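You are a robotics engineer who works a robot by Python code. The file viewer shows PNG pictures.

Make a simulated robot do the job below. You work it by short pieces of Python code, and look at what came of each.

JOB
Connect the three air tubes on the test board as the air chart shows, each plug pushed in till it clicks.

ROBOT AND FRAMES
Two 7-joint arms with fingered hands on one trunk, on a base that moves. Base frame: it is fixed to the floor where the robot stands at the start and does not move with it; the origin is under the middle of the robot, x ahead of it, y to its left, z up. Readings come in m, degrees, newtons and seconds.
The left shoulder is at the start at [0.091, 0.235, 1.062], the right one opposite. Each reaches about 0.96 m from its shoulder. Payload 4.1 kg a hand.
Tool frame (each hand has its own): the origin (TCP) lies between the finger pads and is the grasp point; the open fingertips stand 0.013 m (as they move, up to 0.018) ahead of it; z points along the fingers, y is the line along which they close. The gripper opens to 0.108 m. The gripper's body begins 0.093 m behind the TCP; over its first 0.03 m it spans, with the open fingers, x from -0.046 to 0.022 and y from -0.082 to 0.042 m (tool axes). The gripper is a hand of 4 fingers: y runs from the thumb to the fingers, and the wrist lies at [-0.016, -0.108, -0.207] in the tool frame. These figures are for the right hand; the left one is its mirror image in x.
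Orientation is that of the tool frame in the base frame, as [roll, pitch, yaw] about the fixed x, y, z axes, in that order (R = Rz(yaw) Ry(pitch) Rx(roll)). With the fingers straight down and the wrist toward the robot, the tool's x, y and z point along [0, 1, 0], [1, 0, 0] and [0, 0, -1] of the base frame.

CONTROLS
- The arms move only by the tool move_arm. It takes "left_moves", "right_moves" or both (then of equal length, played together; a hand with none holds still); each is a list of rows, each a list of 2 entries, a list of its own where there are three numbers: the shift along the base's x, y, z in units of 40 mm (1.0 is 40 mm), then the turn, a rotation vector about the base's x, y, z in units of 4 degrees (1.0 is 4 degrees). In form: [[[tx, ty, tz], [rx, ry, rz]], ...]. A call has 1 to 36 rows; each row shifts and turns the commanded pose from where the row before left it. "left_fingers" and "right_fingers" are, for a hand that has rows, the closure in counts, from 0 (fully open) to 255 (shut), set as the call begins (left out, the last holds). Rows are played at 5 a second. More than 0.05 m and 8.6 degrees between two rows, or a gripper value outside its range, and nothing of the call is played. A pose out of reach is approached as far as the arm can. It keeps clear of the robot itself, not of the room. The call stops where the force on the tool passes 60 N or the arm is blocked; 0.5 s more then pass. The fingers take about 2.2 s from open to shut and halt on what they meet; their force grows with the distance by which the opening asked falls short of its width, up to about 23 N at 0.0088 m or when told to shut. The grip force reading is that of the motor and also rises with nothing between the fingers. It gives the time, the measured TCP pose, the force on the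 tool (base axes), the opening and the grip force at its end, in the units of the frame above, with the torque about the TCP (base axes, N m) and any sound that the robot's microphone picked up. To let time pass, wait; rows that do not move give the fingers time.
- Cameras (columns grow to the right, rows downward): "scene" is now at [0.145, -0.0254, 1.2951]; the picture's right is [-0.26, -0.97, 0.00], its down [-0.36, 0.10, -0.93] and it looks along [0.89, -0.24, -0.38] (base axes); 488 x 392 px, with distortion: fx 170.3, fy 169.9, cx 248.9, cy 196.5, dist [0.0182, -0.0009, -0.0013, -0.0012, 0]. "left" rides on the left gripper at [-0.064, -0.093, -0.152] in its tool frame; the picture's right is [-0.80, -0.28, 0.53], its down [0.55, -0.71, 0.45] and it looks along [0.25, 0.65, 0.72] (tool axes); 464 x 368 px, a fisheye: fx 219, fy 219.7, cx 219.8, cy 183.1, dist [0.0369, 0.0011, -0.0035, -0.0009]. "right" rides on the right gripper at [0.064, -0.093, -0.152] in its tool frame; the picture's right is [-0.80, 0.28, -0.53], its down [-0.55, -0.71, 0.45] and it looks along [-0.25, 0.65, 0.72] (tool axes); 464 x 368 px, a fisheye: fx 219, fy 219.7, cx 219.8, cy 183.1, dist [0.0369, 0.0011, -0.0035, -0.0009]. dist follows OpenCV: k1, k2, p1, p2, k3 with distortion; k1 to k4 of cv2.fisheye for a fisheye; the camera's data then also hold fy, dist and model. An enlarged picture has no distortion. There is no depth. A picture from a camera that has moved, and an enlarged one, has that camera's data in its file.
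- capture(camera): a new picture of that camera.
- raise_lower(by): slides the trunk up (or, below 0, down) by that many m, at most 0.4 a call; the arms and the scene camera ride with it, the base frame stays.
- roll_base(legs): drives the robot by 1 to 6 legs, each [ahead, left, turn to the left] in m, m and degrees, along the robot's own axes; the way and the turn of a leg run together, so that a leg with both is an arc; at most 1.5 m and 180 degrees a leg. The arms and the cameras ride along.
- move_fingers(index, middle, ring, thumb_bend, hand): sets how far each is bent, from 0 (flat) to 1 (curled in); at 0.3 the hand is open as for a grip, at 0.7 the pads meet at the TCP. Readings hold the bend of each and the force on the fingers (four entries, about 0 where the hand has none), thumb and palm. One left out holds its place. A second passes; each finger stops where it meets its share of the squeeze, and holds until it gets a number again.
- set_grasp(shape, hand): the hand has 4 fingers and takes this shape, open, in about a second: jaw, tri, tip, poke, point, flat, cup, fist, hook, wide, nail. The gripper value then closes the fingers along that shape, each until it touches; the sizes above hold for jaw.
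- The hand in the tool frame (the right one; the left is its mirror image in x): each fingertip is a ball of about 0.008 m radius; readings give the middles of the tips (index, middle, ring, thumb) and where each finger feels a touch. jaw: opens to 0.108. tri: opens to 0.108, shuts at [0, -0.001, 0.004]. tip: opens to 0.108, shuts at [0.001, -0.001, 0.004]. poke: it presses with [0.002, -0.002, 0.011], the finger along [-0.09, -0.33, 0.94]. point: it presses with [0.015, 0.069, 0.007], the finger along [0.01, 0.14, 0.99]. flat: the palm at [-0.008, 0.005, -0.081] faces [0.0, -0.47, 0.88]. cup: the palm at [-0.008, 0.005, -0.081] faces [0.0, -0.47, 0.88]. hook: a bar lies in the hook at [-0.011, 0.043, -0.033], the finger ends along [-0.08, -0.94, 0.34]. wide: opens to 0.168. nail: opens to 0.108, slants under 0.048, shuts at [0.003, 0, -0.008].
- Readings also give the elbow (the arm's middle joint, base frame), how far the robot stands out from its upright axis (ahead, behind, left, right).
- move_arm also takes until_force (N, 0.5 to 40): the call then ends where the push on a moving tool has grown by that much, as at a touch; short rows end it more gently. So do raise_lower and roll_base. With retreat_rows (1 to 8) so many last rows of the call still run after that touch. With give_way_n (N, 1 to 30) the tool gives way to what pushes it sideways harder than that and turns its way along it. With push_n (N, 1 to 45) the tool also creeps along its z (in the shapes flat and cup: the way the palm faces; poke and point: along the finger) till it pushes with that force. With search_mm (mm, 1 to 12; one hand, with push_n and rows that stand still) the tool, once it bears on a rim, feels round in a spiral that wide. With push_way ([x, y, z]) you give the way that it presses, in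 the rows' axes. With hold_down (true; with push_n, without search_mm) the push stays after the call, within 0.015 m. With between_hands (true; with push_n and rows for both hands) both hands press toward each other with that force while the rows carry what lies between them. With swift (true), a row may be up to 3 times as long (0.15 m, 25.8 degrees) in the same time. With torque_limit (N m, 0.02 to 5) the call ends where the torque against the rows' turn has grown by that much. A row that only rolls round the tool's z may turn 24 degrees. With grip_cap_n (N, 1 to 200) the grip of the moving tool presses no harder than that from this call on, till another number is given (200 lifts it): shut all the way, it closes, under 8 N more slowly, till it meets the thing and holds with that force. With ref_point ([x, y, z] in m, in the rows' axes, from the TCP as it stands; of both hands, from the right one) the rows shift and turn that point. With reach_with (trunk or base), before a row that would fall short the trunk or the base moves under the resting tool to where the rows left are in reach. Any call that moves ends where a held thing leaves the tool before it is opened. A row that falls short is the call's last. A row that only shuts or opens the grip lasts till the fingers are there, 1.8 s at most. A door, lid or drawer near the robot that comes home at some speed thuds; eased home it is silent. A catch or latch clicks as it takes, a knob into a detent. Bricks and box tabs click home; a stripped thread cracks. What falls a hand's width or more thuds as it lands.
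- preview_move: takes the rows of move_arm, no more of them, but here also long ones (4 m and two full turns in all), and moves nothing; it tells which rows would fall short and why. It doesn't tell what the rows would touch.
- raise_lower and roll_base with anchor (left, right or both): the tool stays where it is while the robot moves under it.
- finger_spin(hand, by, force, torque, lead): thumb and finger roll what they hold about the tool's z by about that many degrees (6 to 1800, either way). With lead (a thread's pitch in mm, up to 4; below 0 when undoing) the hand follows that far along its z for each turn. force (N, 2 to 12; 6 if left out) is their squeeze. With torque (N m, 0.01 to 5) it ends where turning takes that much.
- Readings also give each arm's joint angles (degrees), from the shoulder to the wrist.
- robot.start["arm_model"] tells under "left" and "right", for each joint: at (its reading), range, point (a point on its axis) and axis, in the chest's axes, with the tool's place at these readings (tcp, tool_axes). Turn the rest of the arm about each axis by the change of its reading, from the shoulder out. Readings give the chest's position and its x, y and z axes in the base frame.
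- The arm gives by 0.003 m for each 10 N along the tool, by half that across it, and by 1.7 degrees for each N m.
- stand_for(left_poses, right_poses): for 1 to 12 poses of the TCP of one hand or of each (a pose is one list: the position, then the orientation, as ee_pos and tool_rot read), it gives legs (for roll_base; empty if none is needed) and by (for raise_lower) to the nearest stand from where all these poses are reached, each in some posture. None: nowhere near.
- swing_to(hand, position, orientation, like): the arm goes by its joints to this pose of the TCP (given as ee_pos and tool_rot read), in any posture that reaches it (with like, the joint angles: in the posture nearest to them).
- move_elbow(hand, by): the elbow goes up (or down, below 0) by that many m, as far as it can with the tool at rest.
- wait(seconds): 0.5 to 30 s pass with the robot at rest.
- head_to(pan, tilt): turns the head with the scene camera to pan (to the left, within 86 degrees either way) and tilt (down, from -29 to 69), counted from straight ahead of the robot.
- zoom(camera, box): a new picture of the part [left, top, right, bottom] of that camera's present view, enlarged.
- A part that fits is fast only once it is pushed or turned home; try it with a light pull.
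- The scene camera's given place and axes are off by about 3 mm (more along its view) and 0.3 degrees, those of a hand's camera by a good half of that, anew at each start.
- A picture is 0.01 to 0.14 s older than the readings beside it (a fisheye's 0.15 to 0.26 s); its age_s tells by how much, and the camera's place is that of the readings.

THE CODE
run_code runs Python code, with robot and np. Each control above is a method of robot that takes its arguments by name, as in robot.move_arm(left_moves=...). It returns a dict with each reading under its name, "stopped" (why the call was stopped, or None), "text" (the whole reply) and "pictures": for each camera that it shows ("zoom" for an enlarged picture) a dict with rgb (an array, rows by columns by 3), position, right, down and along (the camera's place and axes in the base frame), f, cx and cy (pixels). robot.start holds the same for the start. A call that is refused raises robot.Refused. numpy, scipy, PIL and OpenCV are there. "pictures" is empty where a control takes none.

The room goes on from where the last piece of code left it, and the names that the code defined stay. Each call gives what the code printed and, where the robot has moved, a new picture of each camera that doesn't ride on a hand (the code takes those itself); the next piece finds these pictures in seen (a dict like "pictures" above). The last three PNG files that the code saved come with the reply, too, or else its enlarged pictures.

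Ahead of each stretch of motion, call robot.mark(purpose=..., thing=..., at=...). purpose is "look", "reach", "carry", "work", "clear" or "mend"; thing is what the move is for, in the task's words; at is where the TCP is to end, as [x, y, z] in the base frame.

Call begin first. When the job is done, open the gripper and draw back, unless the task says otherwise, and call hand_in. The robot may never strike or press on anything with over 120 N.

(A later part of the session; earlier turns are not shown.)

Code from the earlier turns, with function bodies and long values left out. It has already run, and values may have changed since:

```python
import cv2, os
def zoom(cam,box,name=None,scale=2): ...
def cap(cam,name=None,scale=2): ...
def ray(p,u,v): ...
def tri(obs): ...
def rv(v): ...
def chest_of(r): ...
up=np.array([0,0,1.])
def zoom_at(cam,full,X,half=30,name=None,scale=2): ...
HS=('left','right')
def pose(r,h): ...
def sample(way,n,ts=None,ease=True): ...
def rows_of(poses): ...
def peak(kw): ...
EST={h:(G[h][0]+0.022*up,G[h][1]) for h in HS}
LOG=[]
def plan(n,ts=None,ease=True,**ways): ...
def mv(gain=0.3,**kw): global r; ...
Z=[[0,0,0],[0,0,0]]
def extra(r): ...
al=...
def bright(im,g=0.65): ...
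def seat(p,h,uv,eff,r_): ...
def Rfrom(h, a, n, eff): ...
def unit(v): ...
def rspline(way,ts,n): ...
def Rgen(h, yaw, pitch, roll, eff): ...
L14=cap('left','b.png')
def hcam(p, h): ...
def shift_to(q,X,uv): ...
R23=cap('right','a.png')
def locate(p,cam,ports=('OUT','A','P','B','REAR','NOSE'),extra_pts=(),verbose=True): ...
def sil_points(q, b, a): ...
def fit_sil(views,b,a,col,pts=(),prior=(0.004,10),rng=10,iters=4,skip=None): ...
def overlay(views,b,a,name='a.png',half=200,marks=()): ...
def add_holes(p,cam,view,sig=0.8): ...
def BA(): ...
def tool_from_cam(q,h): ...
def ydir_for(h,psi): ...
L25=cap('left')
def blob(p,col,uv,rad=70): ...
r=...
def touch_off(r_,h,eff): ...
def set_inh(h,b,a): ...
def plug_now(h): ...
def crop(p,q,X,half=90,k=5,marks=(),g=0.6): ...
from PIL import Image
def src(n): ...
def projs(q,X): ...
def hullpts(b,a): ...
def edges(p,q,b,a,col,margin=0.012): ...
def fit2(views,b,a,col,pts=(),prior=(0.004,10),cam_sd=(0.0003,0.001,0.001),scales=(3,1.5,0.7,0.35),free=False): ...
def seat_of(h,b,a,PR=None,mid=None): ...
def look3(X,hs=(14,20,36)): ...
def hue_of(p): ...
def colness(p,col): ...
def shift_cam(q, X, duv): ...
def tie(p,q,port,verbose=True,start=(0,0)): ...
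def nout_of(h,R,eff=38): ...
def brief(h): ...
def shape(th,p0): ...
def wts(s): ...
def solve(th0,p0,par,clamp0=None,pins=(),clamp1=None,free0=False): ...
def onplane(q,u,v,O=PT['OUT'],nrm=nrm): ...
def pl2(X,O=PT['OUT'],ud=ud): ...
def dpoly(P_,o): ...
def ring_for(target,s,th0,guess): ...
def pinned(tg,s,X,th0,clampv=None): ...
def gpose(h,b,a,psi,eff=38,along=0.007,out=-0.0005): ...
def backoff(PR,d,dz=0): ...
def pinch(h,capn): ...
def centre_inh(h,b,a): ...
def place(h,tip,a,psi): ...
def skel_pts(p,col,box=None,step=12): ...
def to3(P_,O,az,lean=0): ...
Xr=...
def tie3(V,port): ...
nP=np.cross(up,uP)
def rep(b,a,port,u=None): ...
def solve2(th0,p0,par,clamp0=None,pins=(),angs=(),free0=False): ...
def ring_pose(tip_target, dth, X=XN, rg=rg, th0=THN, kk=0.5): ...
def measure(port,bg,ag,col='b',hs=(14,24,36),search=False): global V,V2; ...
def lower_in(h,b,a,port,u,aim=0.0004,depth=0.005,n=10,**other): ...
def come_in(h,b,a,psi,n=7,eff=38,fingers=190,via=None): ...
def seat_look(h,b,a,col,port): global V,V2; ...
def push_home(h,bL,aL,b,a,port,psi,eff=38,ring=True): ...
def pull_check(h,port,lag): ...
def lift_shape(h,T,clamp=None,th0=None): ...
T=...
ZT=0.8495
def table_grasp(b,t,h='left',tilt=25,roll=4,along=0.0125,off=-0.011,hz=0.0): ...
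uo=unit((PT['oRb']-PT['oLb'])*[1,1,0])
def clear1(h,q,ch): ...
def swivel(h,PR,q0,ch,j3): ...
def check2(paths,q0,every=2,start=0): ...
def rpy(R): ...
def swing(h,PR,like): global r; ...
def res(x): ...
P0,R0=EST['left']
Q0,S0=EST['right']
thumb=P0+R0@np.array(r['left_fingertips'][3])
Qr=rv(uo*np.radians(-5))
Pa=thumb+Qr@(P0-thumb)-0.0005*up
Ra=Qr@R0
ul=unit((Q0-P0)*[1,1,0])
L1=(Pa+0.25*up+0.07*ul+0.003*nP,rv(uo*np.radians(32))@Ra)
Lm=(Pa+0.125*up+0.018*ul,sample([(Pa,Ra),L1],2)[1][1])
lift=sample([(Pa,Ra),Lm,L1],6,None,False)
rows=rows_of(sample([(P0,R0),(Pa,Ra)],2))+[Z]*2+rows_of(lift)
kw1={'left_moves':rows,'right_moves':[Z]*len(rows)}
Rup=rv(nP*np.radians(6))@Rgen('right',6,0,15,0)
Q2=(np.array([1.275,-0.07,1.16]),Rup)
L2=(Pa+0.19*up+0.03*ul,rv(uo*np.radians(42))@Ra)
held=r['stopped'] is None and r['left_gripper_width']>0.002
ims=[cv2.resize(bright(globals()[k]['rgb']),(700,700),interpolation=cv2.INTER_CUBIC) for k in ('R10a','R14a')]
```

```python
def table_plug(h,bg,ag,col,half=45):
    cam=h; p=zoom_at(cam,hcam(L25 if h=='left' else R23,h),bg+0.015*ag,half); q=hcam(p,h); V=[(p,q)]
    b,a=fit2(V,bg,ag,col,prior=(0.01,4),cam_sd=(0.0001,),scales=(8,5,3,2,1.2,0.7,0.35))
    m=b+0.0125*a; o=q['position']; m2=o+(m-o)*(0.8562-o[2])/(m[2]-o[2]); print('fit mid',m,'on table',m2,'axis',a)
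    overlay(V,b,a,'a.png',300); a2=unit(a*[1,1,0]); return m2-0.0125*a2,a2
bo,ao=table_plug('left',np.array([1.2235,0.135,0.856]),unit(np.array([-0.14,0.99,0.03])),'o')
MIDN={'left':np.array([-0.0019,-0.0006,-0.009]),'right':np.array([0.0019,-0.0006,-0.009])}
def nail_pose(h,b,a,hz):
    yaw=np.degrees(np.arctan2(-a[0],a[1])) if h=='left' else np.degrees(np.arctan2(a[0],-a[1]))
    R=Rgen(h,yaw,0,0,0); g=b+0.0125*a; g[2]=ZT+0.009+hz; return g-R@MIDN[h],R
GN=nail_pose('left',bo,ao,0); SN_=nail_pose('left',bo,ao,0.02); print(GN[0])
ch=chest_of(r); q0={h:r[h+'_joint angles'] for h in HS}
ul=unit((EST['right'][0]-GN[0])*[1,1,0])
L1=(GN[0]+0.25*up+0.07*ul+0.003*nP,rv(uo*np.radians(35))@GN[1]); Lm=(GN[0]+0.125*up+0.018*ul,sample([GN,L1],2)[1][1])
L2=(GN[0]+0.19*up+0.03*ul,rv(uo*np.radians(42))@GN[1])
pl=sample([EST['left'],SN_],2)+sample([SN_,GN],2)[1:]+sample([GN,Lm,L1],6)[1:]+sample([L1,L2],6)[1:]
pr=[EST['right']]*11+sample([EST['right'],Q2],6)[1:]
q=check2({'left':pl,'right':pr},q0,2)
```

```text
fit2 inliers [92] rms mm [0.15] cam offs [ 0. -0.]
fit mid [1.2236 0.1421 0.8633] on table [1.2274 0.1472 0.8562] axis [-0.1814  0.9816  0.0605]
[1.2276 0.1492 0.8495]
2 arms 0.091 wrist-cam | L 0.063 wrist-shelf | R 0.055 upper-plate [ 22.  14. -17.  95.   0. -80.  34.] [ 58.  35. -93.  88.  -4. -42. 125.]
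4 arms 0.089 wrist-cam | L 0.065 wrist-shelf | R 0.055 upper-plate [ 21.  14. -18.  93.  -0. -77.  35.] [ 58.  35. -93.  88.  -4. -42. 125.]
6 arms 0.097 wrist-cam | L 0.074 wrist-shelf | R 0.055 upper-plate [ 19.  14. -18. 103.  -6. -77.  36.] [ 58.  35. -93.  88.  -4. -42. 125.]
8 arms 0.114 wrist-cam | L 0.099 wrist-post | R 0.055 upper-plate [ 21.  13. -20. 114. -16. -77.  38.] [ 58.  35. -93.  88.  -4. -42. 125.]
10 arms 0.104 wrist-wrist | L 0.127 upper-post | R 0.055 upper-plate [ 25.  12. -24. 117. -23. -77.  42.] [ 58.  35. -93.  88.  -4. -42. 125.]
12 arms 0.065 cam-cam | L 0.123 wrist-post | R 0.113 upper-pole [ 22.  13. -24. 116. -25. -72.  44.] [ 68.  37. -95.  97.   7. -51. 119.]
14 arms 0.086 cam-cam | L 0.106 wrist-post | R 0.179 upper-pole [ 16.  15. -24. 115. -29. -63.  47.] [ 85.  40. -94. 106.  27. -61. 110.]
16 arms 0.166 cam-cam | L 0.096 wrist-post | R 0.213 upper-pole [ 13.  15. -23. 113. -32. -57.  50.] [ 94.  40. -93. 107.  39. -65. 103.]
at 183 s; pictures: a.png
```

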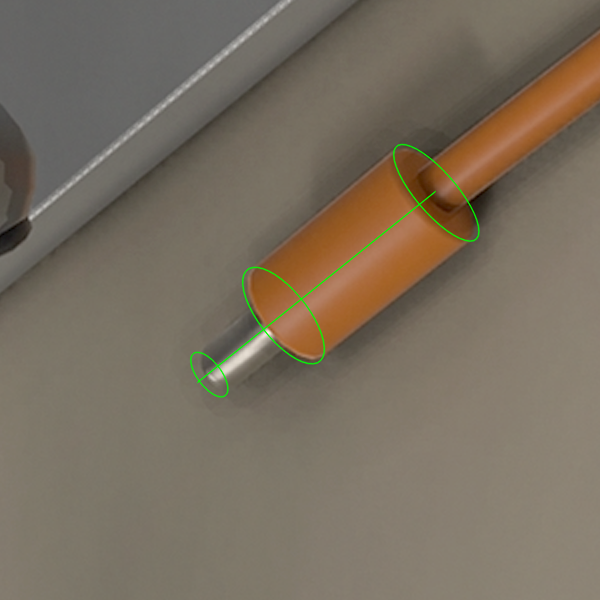

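```python
robot.mark(purpose='mend',thing='orange tube left plug, grip anew with the nails',at=GN[0].tolist())
r=robot.set_grasp(shape='nail',hand='left')
kw=plan(8,left=[SN_]); print(peak(kw)); mv(**kw,left_fingers=200); brief('left'); print(r['left_fingertips'],r['left_joint angles'],r['left_elbow'])
bo,ao=table_plug('left',bo,ao,'o')
P,R=EST['left']; tp=[P+R@np.array(t) for t in r['left_fingertips']][::3]; print(tp,'mid - plug',((tp[0]+tp[1])/2-(bo+0.0125*ao))*1000)
L39=zoom('left',[170,165,300,295],'b.png'); R39=zoom_at('right',hcam(R23,'right'),bo+0.0125*ao+0.012*up,24,'c.png')
```

```text
{'left_moves': (np.float64(11.4), np.float64(3.7))}
left meas-cmd mm [-1.8  0.7  0.3] deg [-0.08 -0.12  0.33]
right meas-cmd mm [-0.5 -0.3  0.4] deg [ 0. -0. -0.]
  t 185.6 left pos [1.2258, 0.1499, 0.8698] F [-0.8, 0.0, -0.3] w 0.0255 grip 2.9 touch None | None []
[[-0.0024, 0.0176, -0.0077], [0.0089, -0.0039, -0.0517], [0.0272, -0.007, -0.0597], [-0.0004, -0.0212, -0.0091]] [21.0, 14.3, -16.6, 96.7, -0.1, -80.1, 34.2] [0.8018, 0.214, 0.9693]
fit2 inliers [63] rms mm [0.27] cam offs [ 0. -0.]
fit mid [1.223  0.1432 0.8617] on table [1.2256 0.1457 0.8562] axis [-0.1604  0.987  -0.0002]
[array([1.2448, 0.1503, 0.8773]), array([1.2063, 0.1451, 0.8787])] mid - plug [-0.0637  2.0178 21.7898]
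at 186 s; pictures: scene, a.png, b.png, c.png
```

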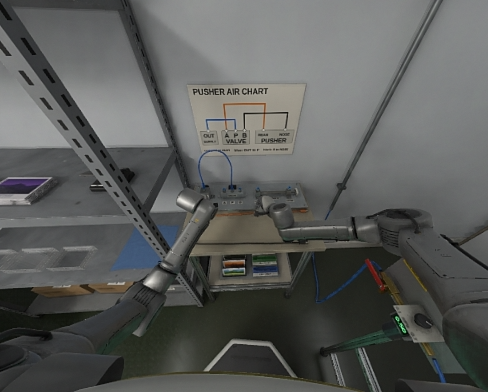

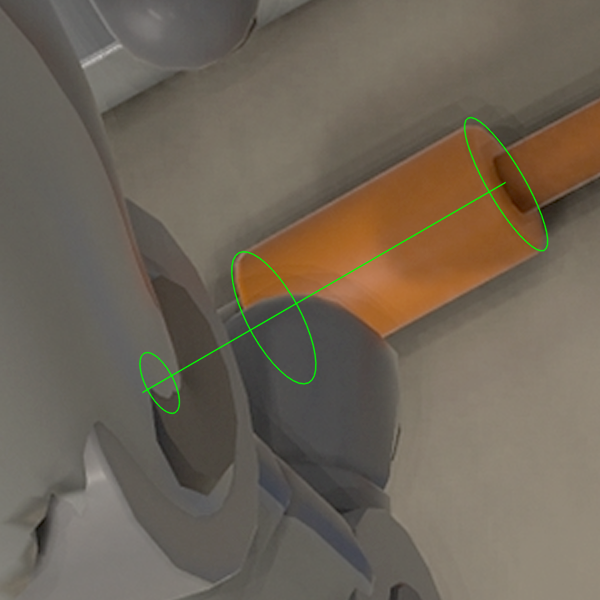

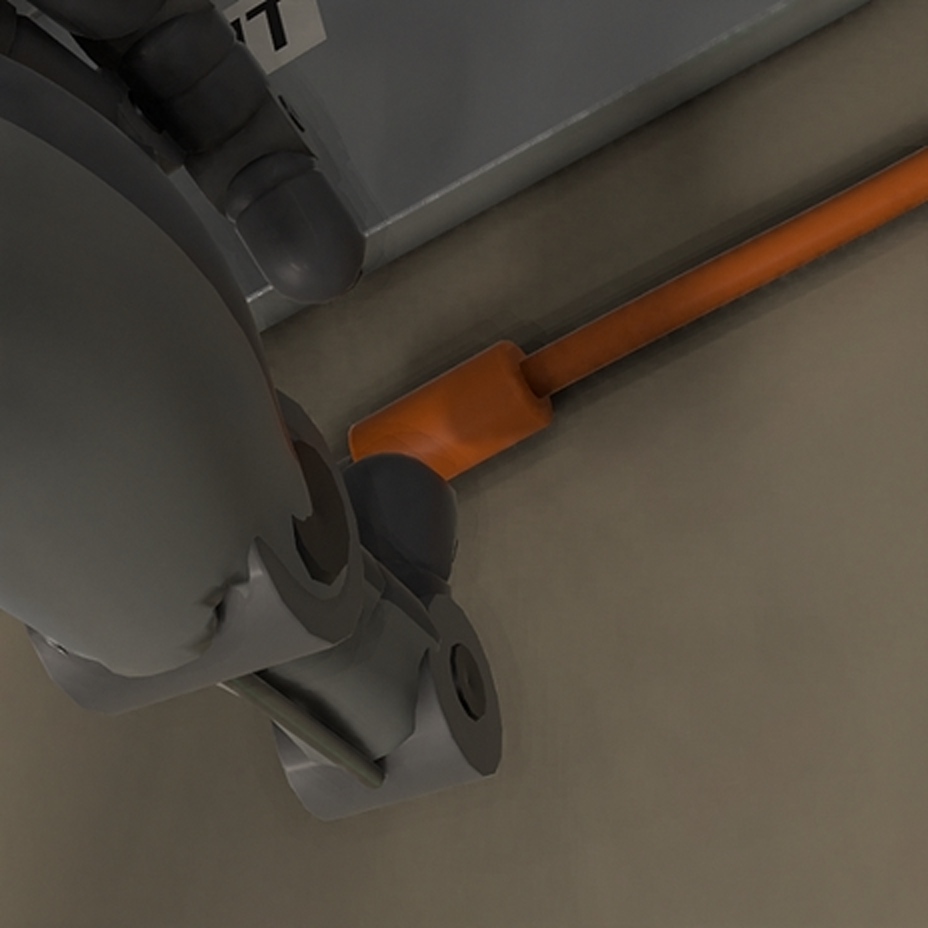

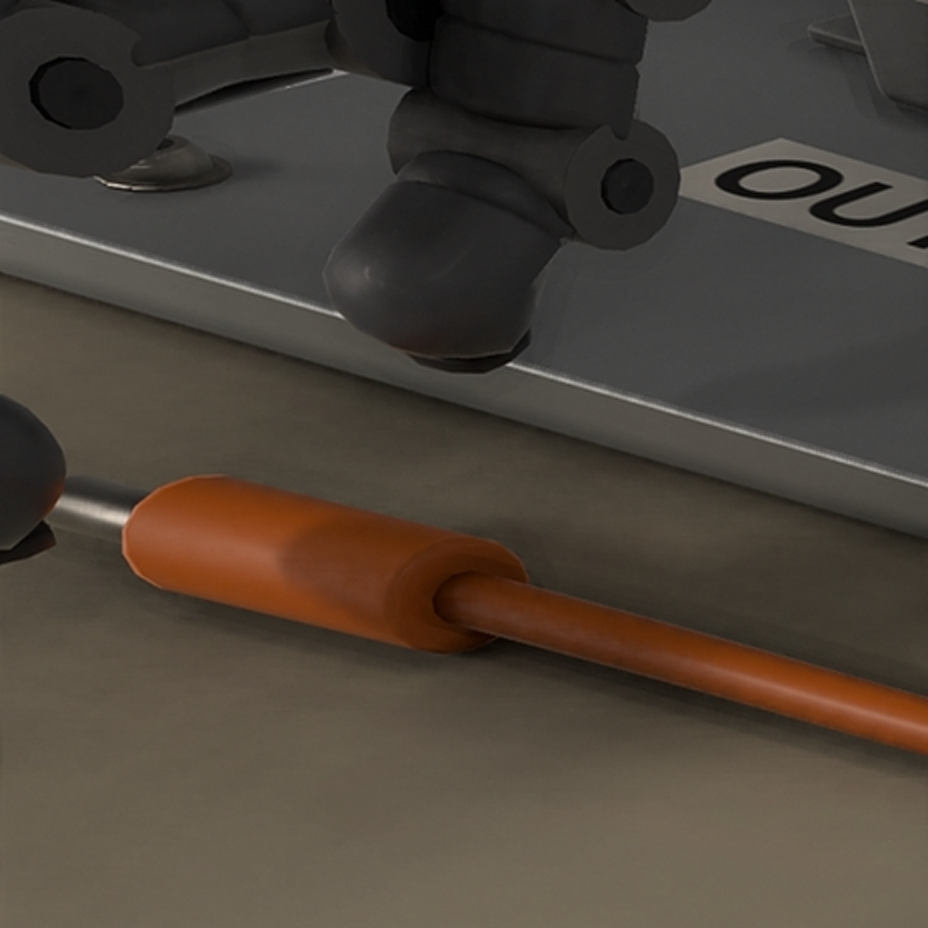

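```python
P,R=EST['left']; mid=P+R@MIDN['left']; R2=rv(uo*np.radians(2))@R
tg=mid+np.array([0.0003,-0.0022,-0.0165])
robot.mark(purpose='reach',thing='orange tube left plug',at=(tg-R2@MIDN['left']-0.003*up).tolist())
mv(**plan(4,left=[(tg-R2@MIDN['left'],R2)])); brief('left')
mv(left_moves=[Z]*4,push_n=3); brief('left')
mv(left_moves=[Z]*3,left_fingers=255,grip_cap_n=5,push_n=3); brief('left'); extra(r)
P,R=pose(r,'left'); print(r['left_fingertips'],[(P+R@np.array(t)).round(4) for t in r['left_fingertips']][::3],r['left_finger forces'])
L40=zoom('left',[170,165,300,295],'a.png'); R40=zoom_at('right',hcam(R23,'right'),bo+0.0125*ao+0.005*up,24,'b.png')
```

```text
left meas-cmd mm [-0.1 -0.5  0.6] deg [-0.1   0.    0.14]
right meas-cmd mm [-0.4 -0.3  0.3] deg [ 0. -0. -0.]
  t 186.9 left pos [1.2276, 0.1467, 0.8537] F [0.8, 0.1, 0.1] w 0.0244 grip 0.0 touch [[-0.0019, 0.0307, -0.005], None, None, None] | None []
left meas-cmd mm [-0.5 -0.9 -0.6] deg [-0.09 -0.41  0.2 ]
right meas-cmd mm [-0.4 -0.2  0.3] deg [ 0. -0. -0.]
  t 188.0 left pos [1.2272, 0.1462, 0.8527] F [-0.6, -0.6, 3.4] w 0.0234 grip 0.0 touch [[-0.0023, 0.032, -0.0065], None, None, None] | None []
left meas-cmd mm [-0.6  0.9 -1.2] deg [-0.06  0.29 -0.1 ]
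right meas-cmd mm [-0.3 -0.2  0.2] deg [ 0. -0. -0.]
  t 190.1 left pos [1.2266, 0.1471, 0.8515] F [-1.1, 0.5, 2.4] w 0.0092 grip 5.0 touch [[-0.0023, 0.0069, -0.0067], None, None, [-0.0019, -0.0074, -0.0068]] | None []
["left joints allow a turn about the tool's z of: [220.0, -150.0]"]
[[-0.0039, 0.0109, -0.0079], [0.0091, -0.0026, -0.0606], [0.028, -0.0055, -0.0692], [-0.0021, -0.0135, -0.0095]] [array([1.2377, 0.1453, 0.8598]), array([1.2134, 0.1425, 0.8605])] [5.2, 0.0, 0.0, 0.0, 4.3, 0.0]
at 190 s; pictures: scene, a.png, b.png
```

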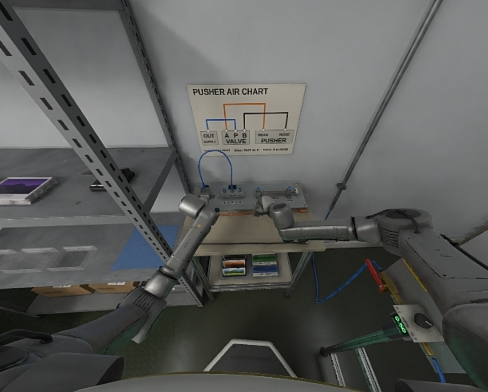

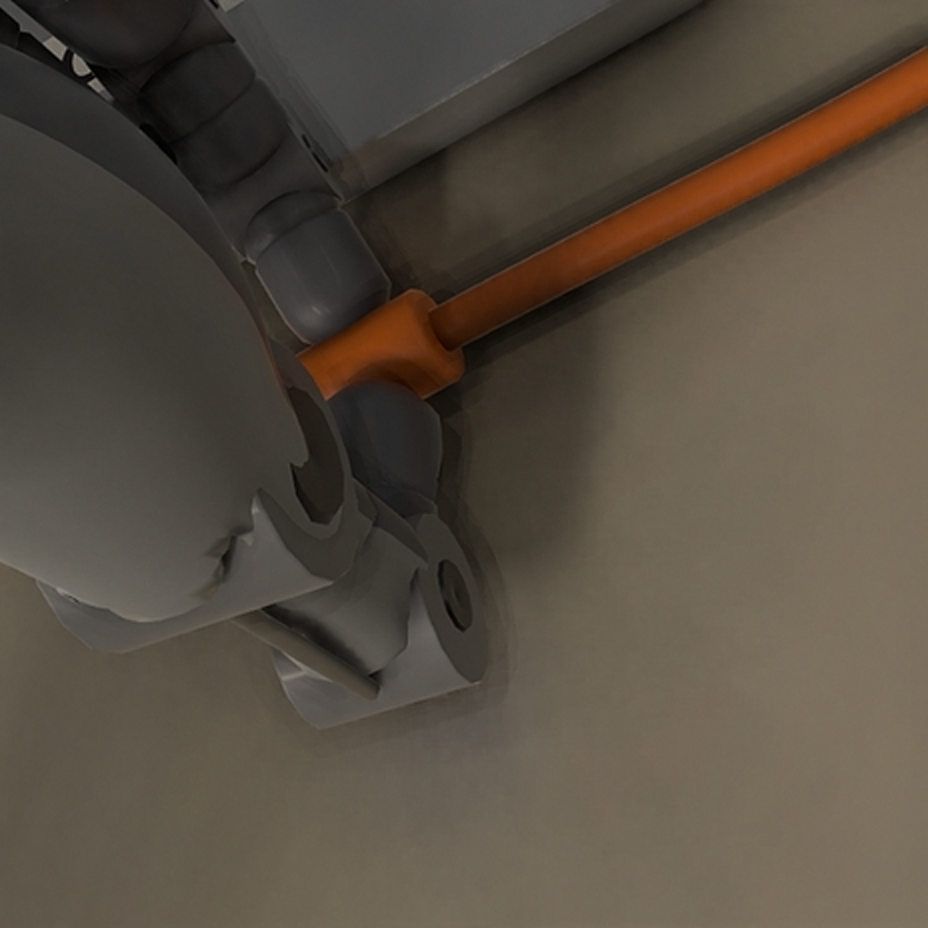

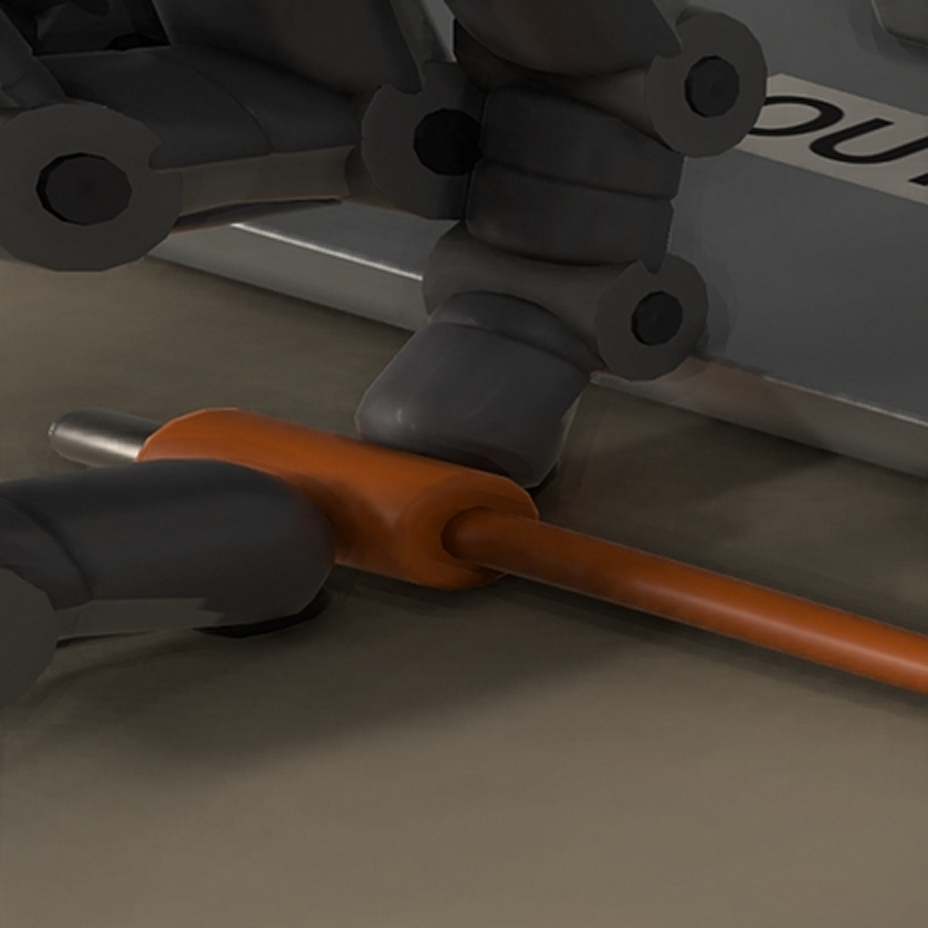

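```python
def tipsb(h):
    P,R=pose(r,h); print('   tips',[(P+R@np.array(t)).round(4).tolist() for t in r[h+'_fingertips']][::3],'touch',[None if t is None else (P+R@np.array(t)).round(4).tolist() for t in (r.get(h+'_touch') or [None]*4)][::3],r[h+'_finger forces'])
mv(left_moves=[Z]*5,left_fingers=255,grip_cap_n=1.5,push_n=6); brief('left'); tipsb('left')
mv(left_moves=[Z]*3,left_fingers=255,grip_cap_n=5,push_n=4); brief('left'); tipsb('left')
L40=zoom('left',[170,165,300,295],'a.png'); R40=zoom_at('right',hcam(R23,'right'),bo+0.0125*ao+0.005*up,24,'b.png')
```

```text
left meas-cmd mm [ 0.4 -0.1 -0.2] deg [-0.04 -0.31  0.2 ]
right meas-cmd mm [-0.4 -0.2  0.3] deg [ 0. -0. -0.]
  t 191.6 left pos [1.227, 0.147, 0.8513] F [-2.2, 0.7, 6.8] w 0.0097 grip 1.8 touch [[0.0001, 0.032, -0.0151], None, None, [-0.0018, -0.0061, -0.0072]] | None []
   tips [[1.2381, 0.1452, 0.8597], [1.2125, 0.1437, 0.8597]] touch [[1.2577, 0.1532, 0.8677], [1.221, 0.1441, 0.8583]] [8.4, 0.0, 0.0, 0.0, 2.5, 0.0]
left meas-cmd mm [-0.2  0.2  0.2] deg [ 0.06  0.22 -0.1 ]
right meas-cmd mm [ 0. -0.  0.] deg [ 0. -0.  0.]
  t 192.7 left pos [1.2268, 0.1472, 0.8515] F [-0.4, 0.6, 3.6] w 0.0092 grip 4.9 touch [[-0.0025, 0.006, -0.0062], None, None, [-0.0028, -0.0068, -0.0071]] | None []
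   tips [[1.2379, 0.1454, 0.8598], [1.2137, 0.1434, 0.8601]] touch [[1.2329, 0.1459, 0.8579], [1.2204, 0.1432, 0.8584]] [6.9, 0.1, 0.0, 0.0, 4.7, 0.0]
at 193 s; pictures: scene, a.png, b.png
```

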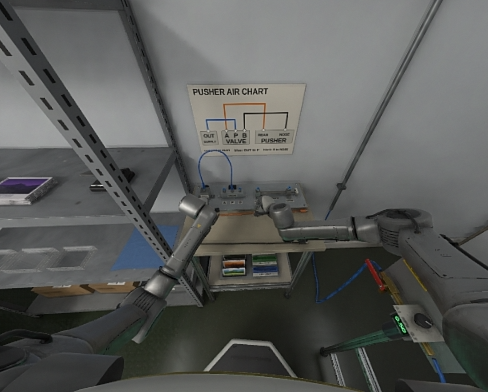

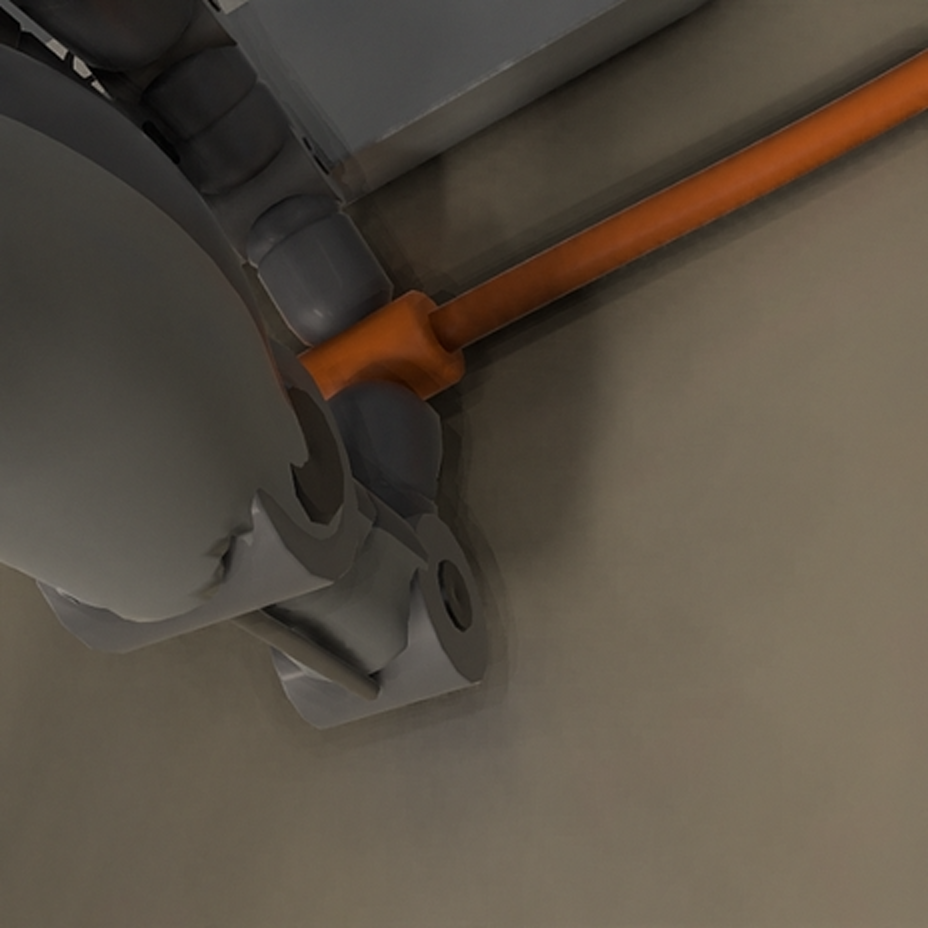

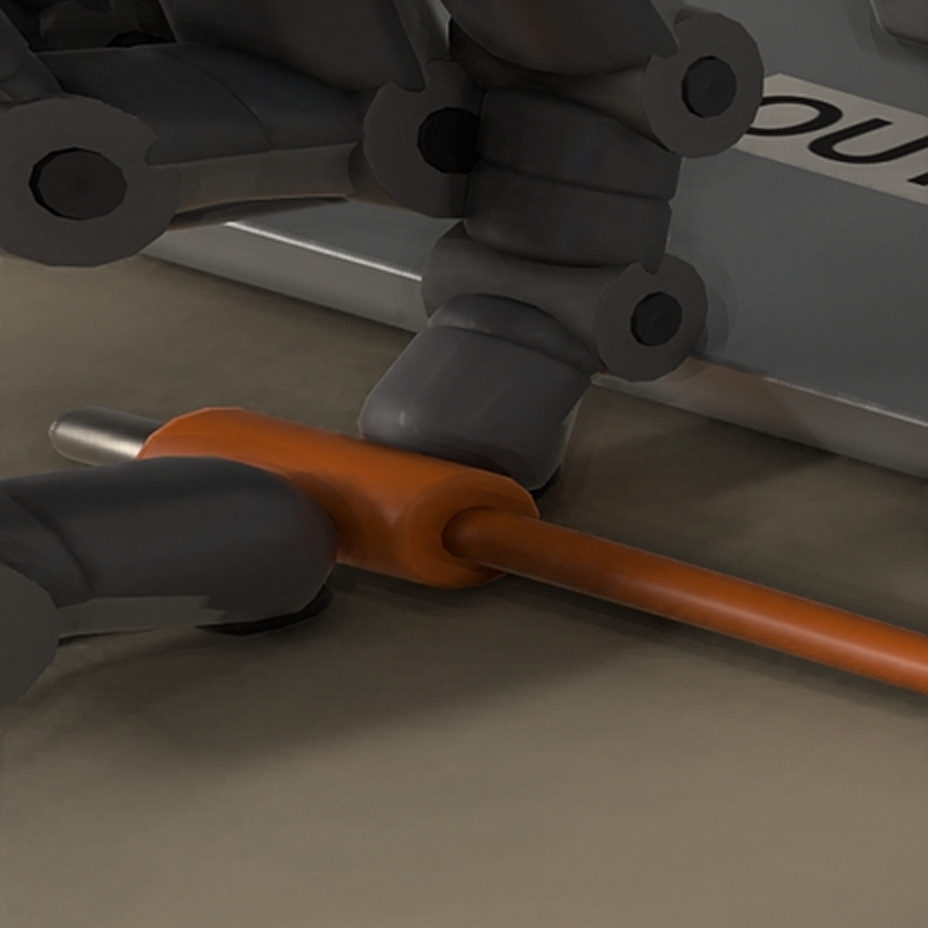

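```python
d=-0.011*nP/3/0.04
mv(left_moves=[[d.tolist(),[0,0,0]]]*3+[Z]*4,left_fingers=255,grip_cap_n=1.5,push_n=5); brief('left'); tipsb('left')
mv(left_moves=[Z]*3,left_fingers=255,grip_cap_n=5,push_n=4); brief('left'); tipsb('left')
L40=zoom('left',[170,165,300,295],'a.png'); R40=zoom_at('right',hcam(R23,'right'),bo+0.0125*ao+0.005*up-0.011*nP,20,'b.png')
```

```text
left meas-cmd mm [ 2.1 -0.8 -1.2] deg [ 0.02 -0.1   0.1 ]
right meas-cmd mm [-0.1 -0.   0.1] deg [ 0. -0. -0.]
  t 194.6 left pos [1.218, 0.1453, 0.8503] F [2.8, 0.3, 5.7] w 0.0106 grip 1.5 touch [[-0.0055, 0.0083, -0.0017], None, None, [-0.0021, -0.0063, -0.0064]] | None []
   tips [[1.23, 0.1455, 0.8576], [1.2049, 0.1415, 0.8589]] touch [[1.2271, 0.1415, 0.8524], [1.212, 0.142, 0.8565]] [6.1, 0.1, 0.1, 0.1, 1.1, 0.1]
left meas-cmd mm [-0.5  0.  -0.3] deg [ 0.08  0.12 -0.1 ]
right meas-cmd mm [ 0.  -0.1 -0. ] deg [ 0. -0.  0.]
  t 195.7 left pos [1.2175, 0.1453, 0.85] F [1.8, -0.1, 3.7] w 0.0093 grip 5.1 touch [[-0.0027, 0.0069, -0.0059], None, None, [-0.0016, -0.0065, -0.0068]] | None []
   tips [[1.2292, 0.1457, 0.8597], [1.2063, 0.1419, 0.8589]] touch [[1.2246, 0.1439, 0.8562], [1.2112, 0.1425, 0.8566]] [6.1, 0.0, 0.0, 0.0, 4.0, 0.0]
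at 196 s; pictures: scene, a.png, b.png
```

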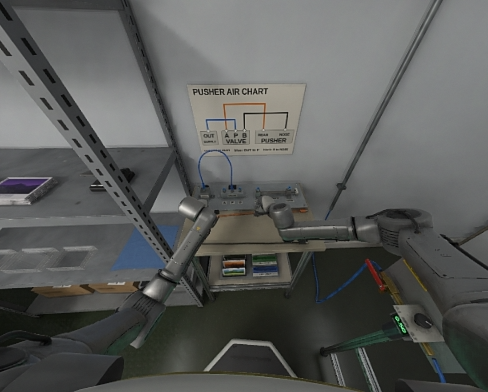

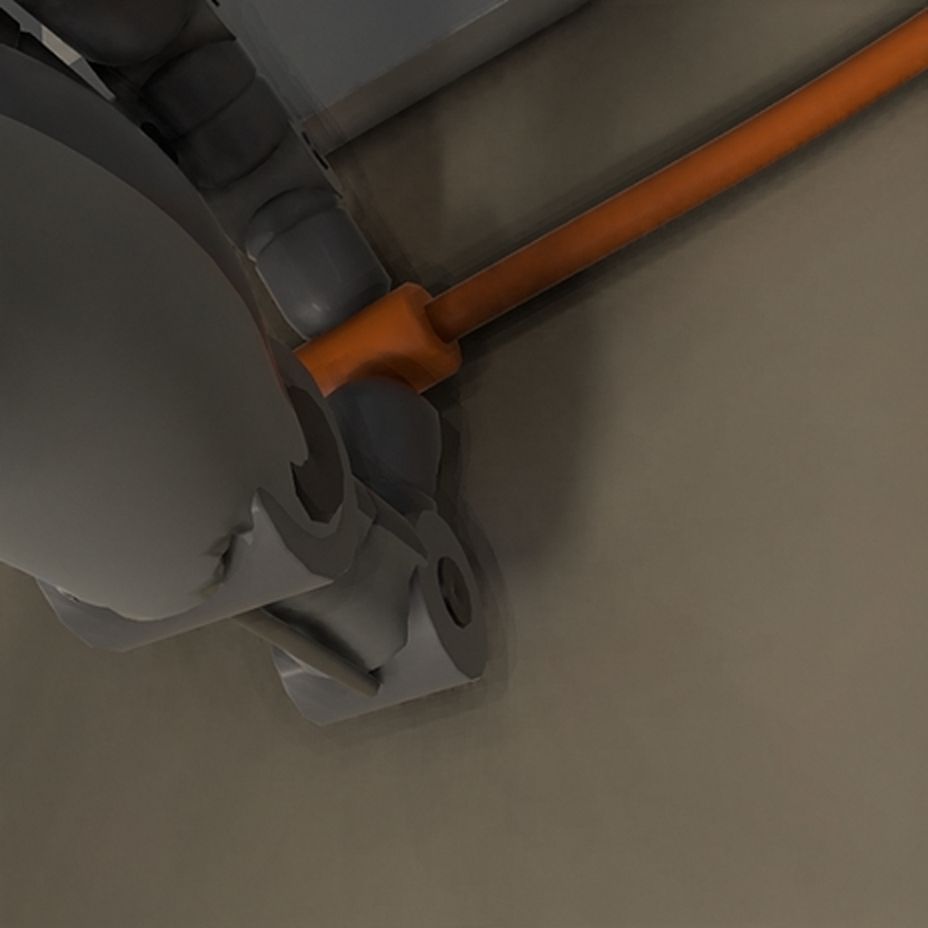

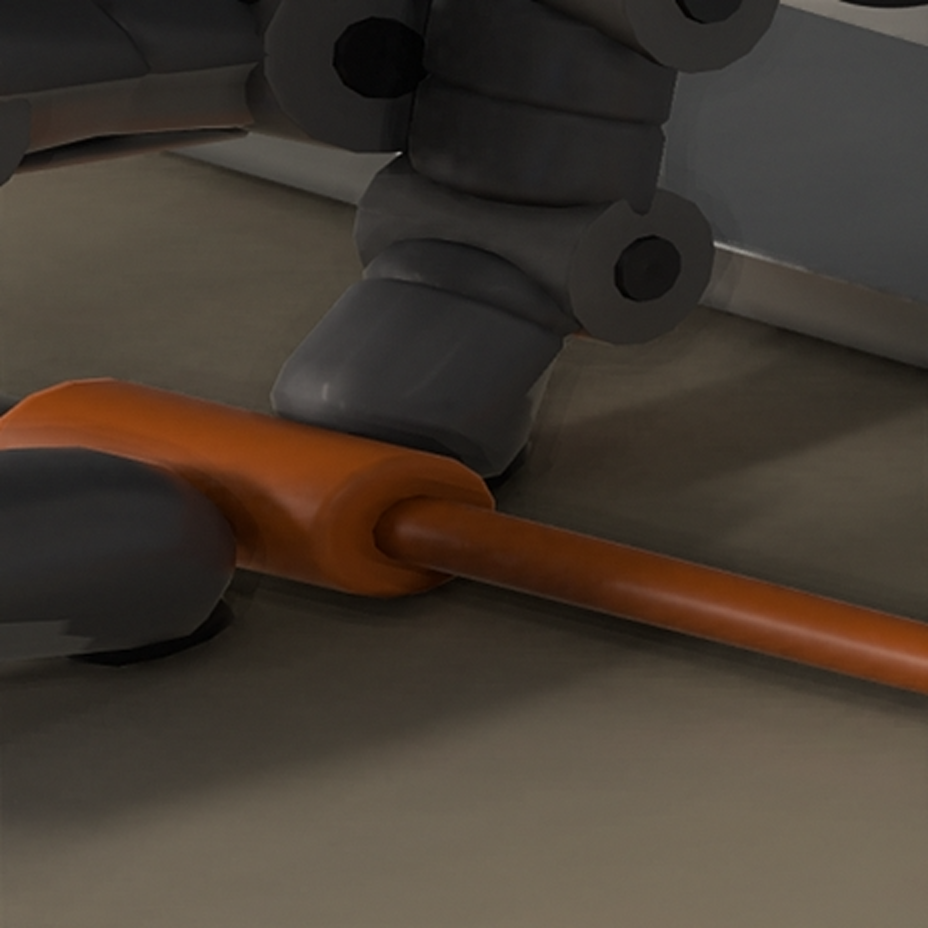

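```python
def lift_and_ring(Q2,dl=0.07,h=0.25):
    P0,R0=EST['left']; Q0,S0=EST['right']; ul=unit((Q0-P0)*[1,1,0])
    hs=np.cumsum([0,4,9,22,38,45,46,46,40])/250
    poses=[(P0+h*f*up+(dl*ul+0.004*nP)*f**2,rv(uo*np.radians(33*f**1.3))@R0) for f in hs]
    kw1={'left_moves':rows_of(poses)}; print(peak(kw1))
    L2=(P0+0.19*up+0.03*ul,rv(uo*np.radians(42))@R0); n0=len(LOG)
    robot.mark(purpose='carry',thing='tube, lift its left plug',at=poses[-1][0].tolist())
    mv(gain=0,**kw1); held=r['stopped'] is None and r['left_gripper_width']>0.002
    if held:
        kw={k:[Z]*3+v for k,v in plan(10,left=[L2],right=[Q2]).items()}
        robot.mark(purpose='carry',thing='tube by its middle',at=Q2[0].tolist())
        mv(**kw,right_fingers=255)
        if r['stopped'] and EST['right'][0][2]<Q2[0][2]-0.02:
            mv(**plan(max(3,int(np.linalg.norm(Q2[0]-EST['right'][0])/0.028)+1),right=[Q2]))
    for e in LOG[n0:]: print(e['t'],e['left_ee_pos'],e['left_gripper_width'],e.get('left_touch'),e['right_ee_pos'],e['right_gripper_width'],e['stopped'],[l for l in e['text'].split('\n') if 'heard' in l])
    return held
held=lift_and_ring(Q2)
L41z=zoom('left',[170,165,300,295],'c.png'); S41=zoom('scene',[175,110,305,240],'a.png'); R41=cap('right','b.png')
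```

```text
{'left_moves': (np.float64(49.9), np.float64(7.2))}
left meas-cmd mm [-0.7 -0.7 -0.3] deg [ 0.48  0.08 -0.2 ]
right meas-cmd mm [ 0.1 -0.2 -0.2] deg [ 0. -0. -0.]
left meas-cmd mm [  6.9 -27.2  35.5] deg [-0.14  5.84 -0.1 ]
right meas-cmd mm [ -10.   -17.4 -182.3] deg [10.55  1.06  0.18]
left meas-cmd mm [-1.4  3.3  1.2] deg [-0.1  -0.02 -0.  ]
right meas-cmd mm [-2.   3.4 -0.6] deg [ 0.11 -0.06  0.19]
197.8 [1.2319, 0.0759, 1.0997] 0.0079 [[0.0011, 0.0063, -0.0021], None, None, [0.0026, -0.0062, -0.0021]] [1.2563, -0.0963, 0.8754] 0.0264 None []
200.9 [1.2291, 0.0885, 1.0755] 0.0 None [1.265, -0.0874, 0.9777] 0.0 stopped in row 9 (left hand): the held thing left the tool; the commanded pose is now the measured one ['heard: thud']
203.7 [1.2277, 0.0918, 1.0767] 0.0 None [1.273, -0.0666, 1.1594] 0.0 None []
at 205 s; pictures: scene, c.png, a.png, b.png
```

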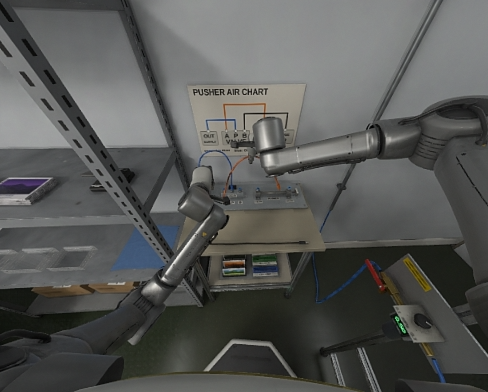

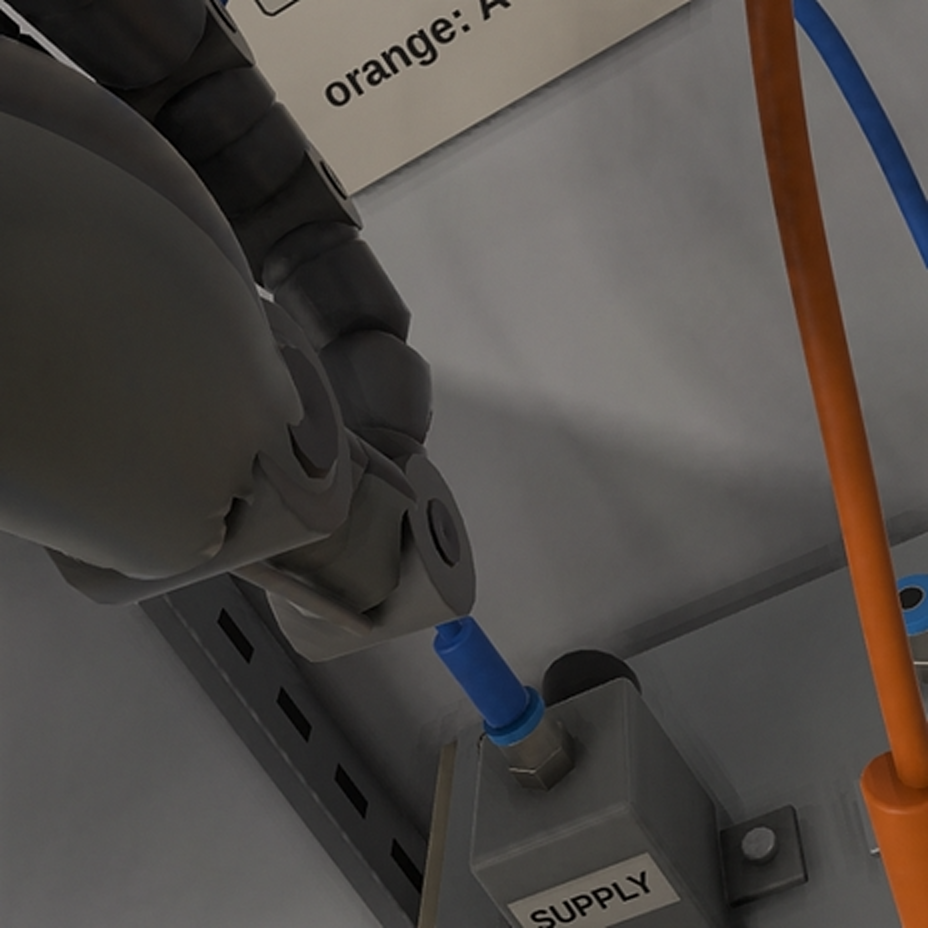

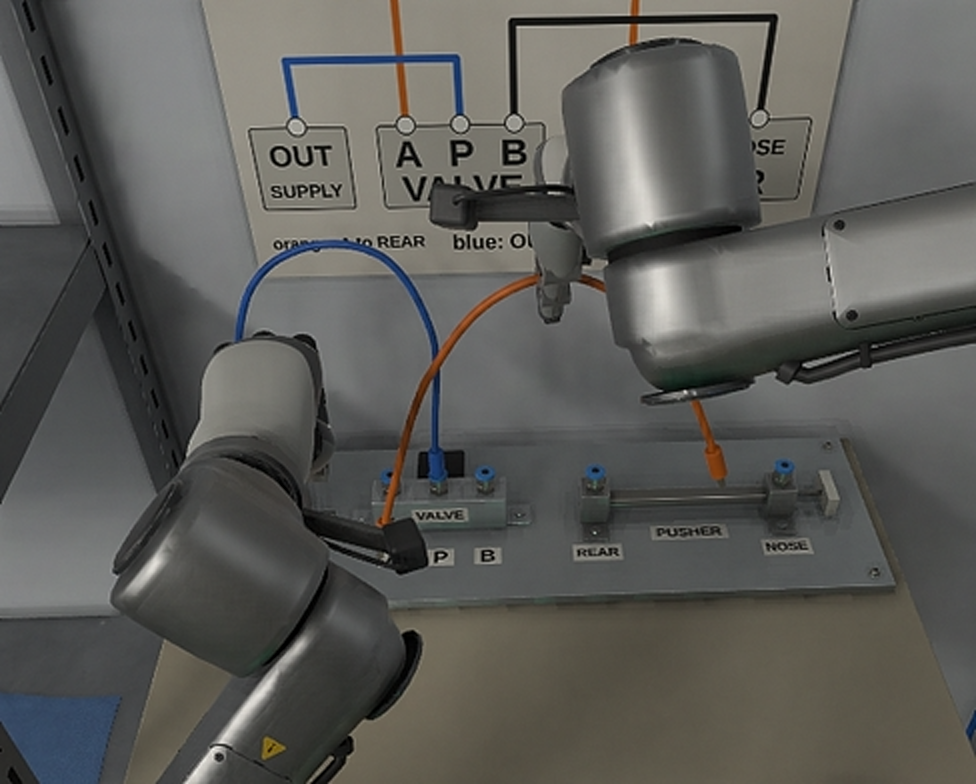

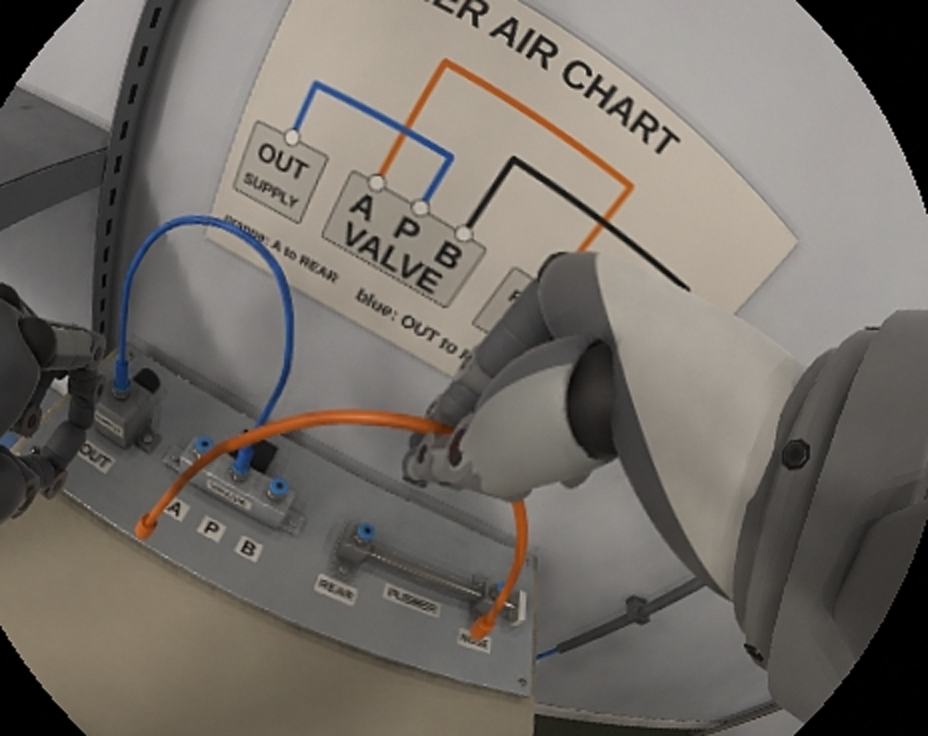

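```python
L41=cap('left','c.png'); qS41=locate(S41,'scene'); qR41=hcam(R41,'right'); qL41=hcam(L41,'left')
Xr=T((qS41,712,450),(qR41,485,623)); print(Xr)
o,d=ray(qR41,(150-.5)/2,(520-.5)/2); 
Xl=T((qR41,150,520),(hcam(L41z,'left'),908,775)); print(Xl)
Xl=Xl[0]; Xr=Xr[0]; print('ring',EST['right'][0],r['right_fingertips'][::3],r['right_finger forces'])
aL0=unit(np.array([-0.02,0.18,-1])); aR0=unit(np.array([0.03,-0.35,-1]))
Va=[(p,q) for p,q in look3(Xl+0.015*aL0,hs=(14,20,30))][1:]
bl,al=fit2(Va,Xl,aL0,'o',prior=(0.01,10),cam_sd=(0.001,0.001),scales=(5,3,2,1.2,0.7,0.35)); overlay(Va,bl,al,'a.png',200)
Vb=[(p,q) for p,q in look3(Xr+0.015*aR0,hs=(14,20,30))][:2]
br,ar=fit2(Vb,Xr,aR0,'o',prior=(0.01,10),cam_sd=(0.001,0.001),scales=(5,3,2,1.2,0.7,0.35)); overlay(Vb,br,ar,'b.png',200)
print(bl,al,br,ar, 'azimuth',np.degrees(np.arctan2((br-bl)[0],-(br-bl)[1])))
```

```text
scene [] res [] corr [0. 0. 0. 0. 0. 0.]
Traceback (most recent call last):
  File "code145", line 2, in <module>
    Xr=T((qS41,712,450),(qR41,485,623)); print(Xr)
TypeError: 'float' object is not callable
at 208 s; pictures: c.png
```

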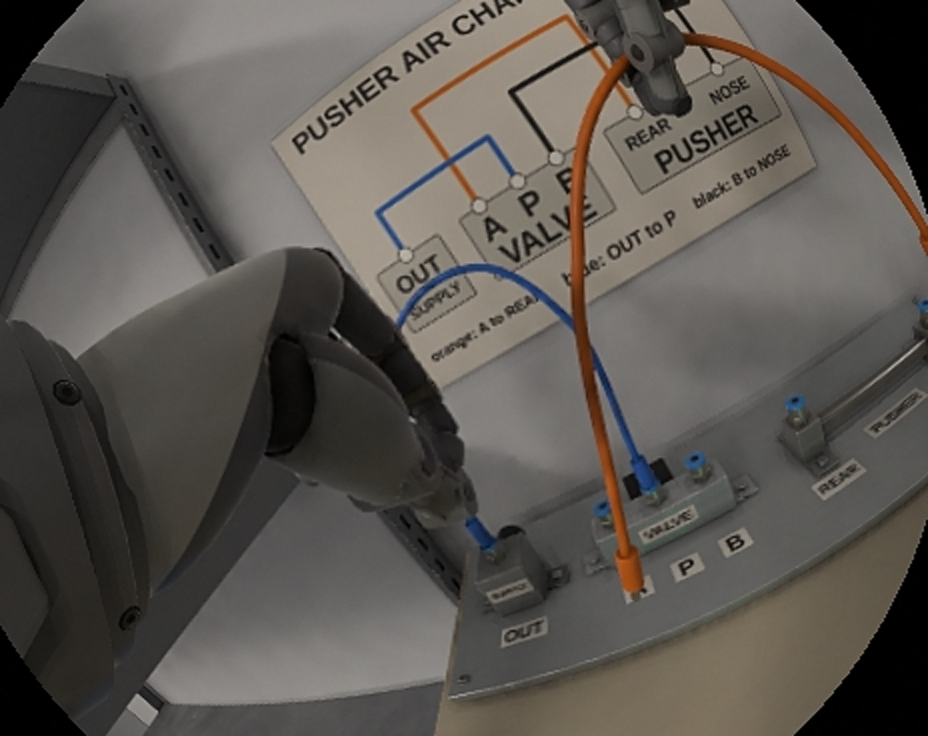

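```python
def T(*obs): return tri([(p,(u+.5)/2-.5,(v+.5)/2-.5) for p,u,v in obs])
Xr=T((qS41,712,450),(qR41,485,623)); Xl=T((qR41,150,520),(qL41,627,553)); print(Xr,Xl)
Xl=Xl[0]; Xr=Xr[0]; print('ring',EST['right'][0],r['right_fingertips'][::3],r['right_finger forces'])
aL0=unit(np.array([-0.02,0.18,-1])); aR0=unit(np.array([0.03,-0.35,-1]))
Va=look3(Xl+0.015*aL0,hs=(14,20,30))[1:]
bl,al=fit2(Va,Xl,aL0,'o',prior=(0.01,10),cam_sd=(0.001,0.001),scales=(5,3,2,1.2,0.7,0.35)); overlay(Va,bl,al,'a.png',200)
Vb=look3(Xr+0.015*aR0,hs=(14,20,30))[:2]
br,ar=fit2(Vb,Xr,aR0,'o',prior=(0.01,10),cam_sd=(0.001,0.001),scales=(5,3,2,1.2,0.7,0.35)); overlay(Vb,br,ar,'b.png',200)
print(bl,al,br,ar, 'azimuth',np.degrees(np.arctan2((br-bl)[0],-(br-bl)[1])))
Ln=zoom_at('left',hcam(L25,'left'),EST['right'][0]+0.015*up,35,'c.png')
```

```text
(array([ 1.2871, -0.1873,  1.0239]), array([0.6, 0.6])) (array([1.2533, 0.0541, 0.9655]), array([3.3, 3.3]))
ring [ 1.2744 -0.069   1.1598] [[0.0028, 0.0061, 0.0048], [0.001, -0.0063, 0.0044]] [0.0, 0.1, 0.1, 0.0, 0.0, 0.0]
scene ['A', 'P'] res [ 9.8 -7.  -9.9  7.1] corr [-0.9  0.3  2.9 -0.9 -0.7  3.7]
fit2 inliers [88, 76] rms mm [0.08, 0.14] cam offs [-0.  -0.6  0.1  0.1]
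scene ['NOSE'] res [0. 0.] corr [ 0.  0. -0. -0.  0.  0.]
fit2 inliers [79, 101] rms mm [0.17, 0.09] cam offs [-0.2  0.6  0.3 -0.5]
[1.25   0.0503 0.9673] [-0.0473  0.1964 -0.9794] [ 1.2894 -0.1917  1.0267] [ 0.0474 -0.3309 -0.9425] azimuth 9.245805543871489
at 208 s; pictures: a.png, b.png, c.png
```

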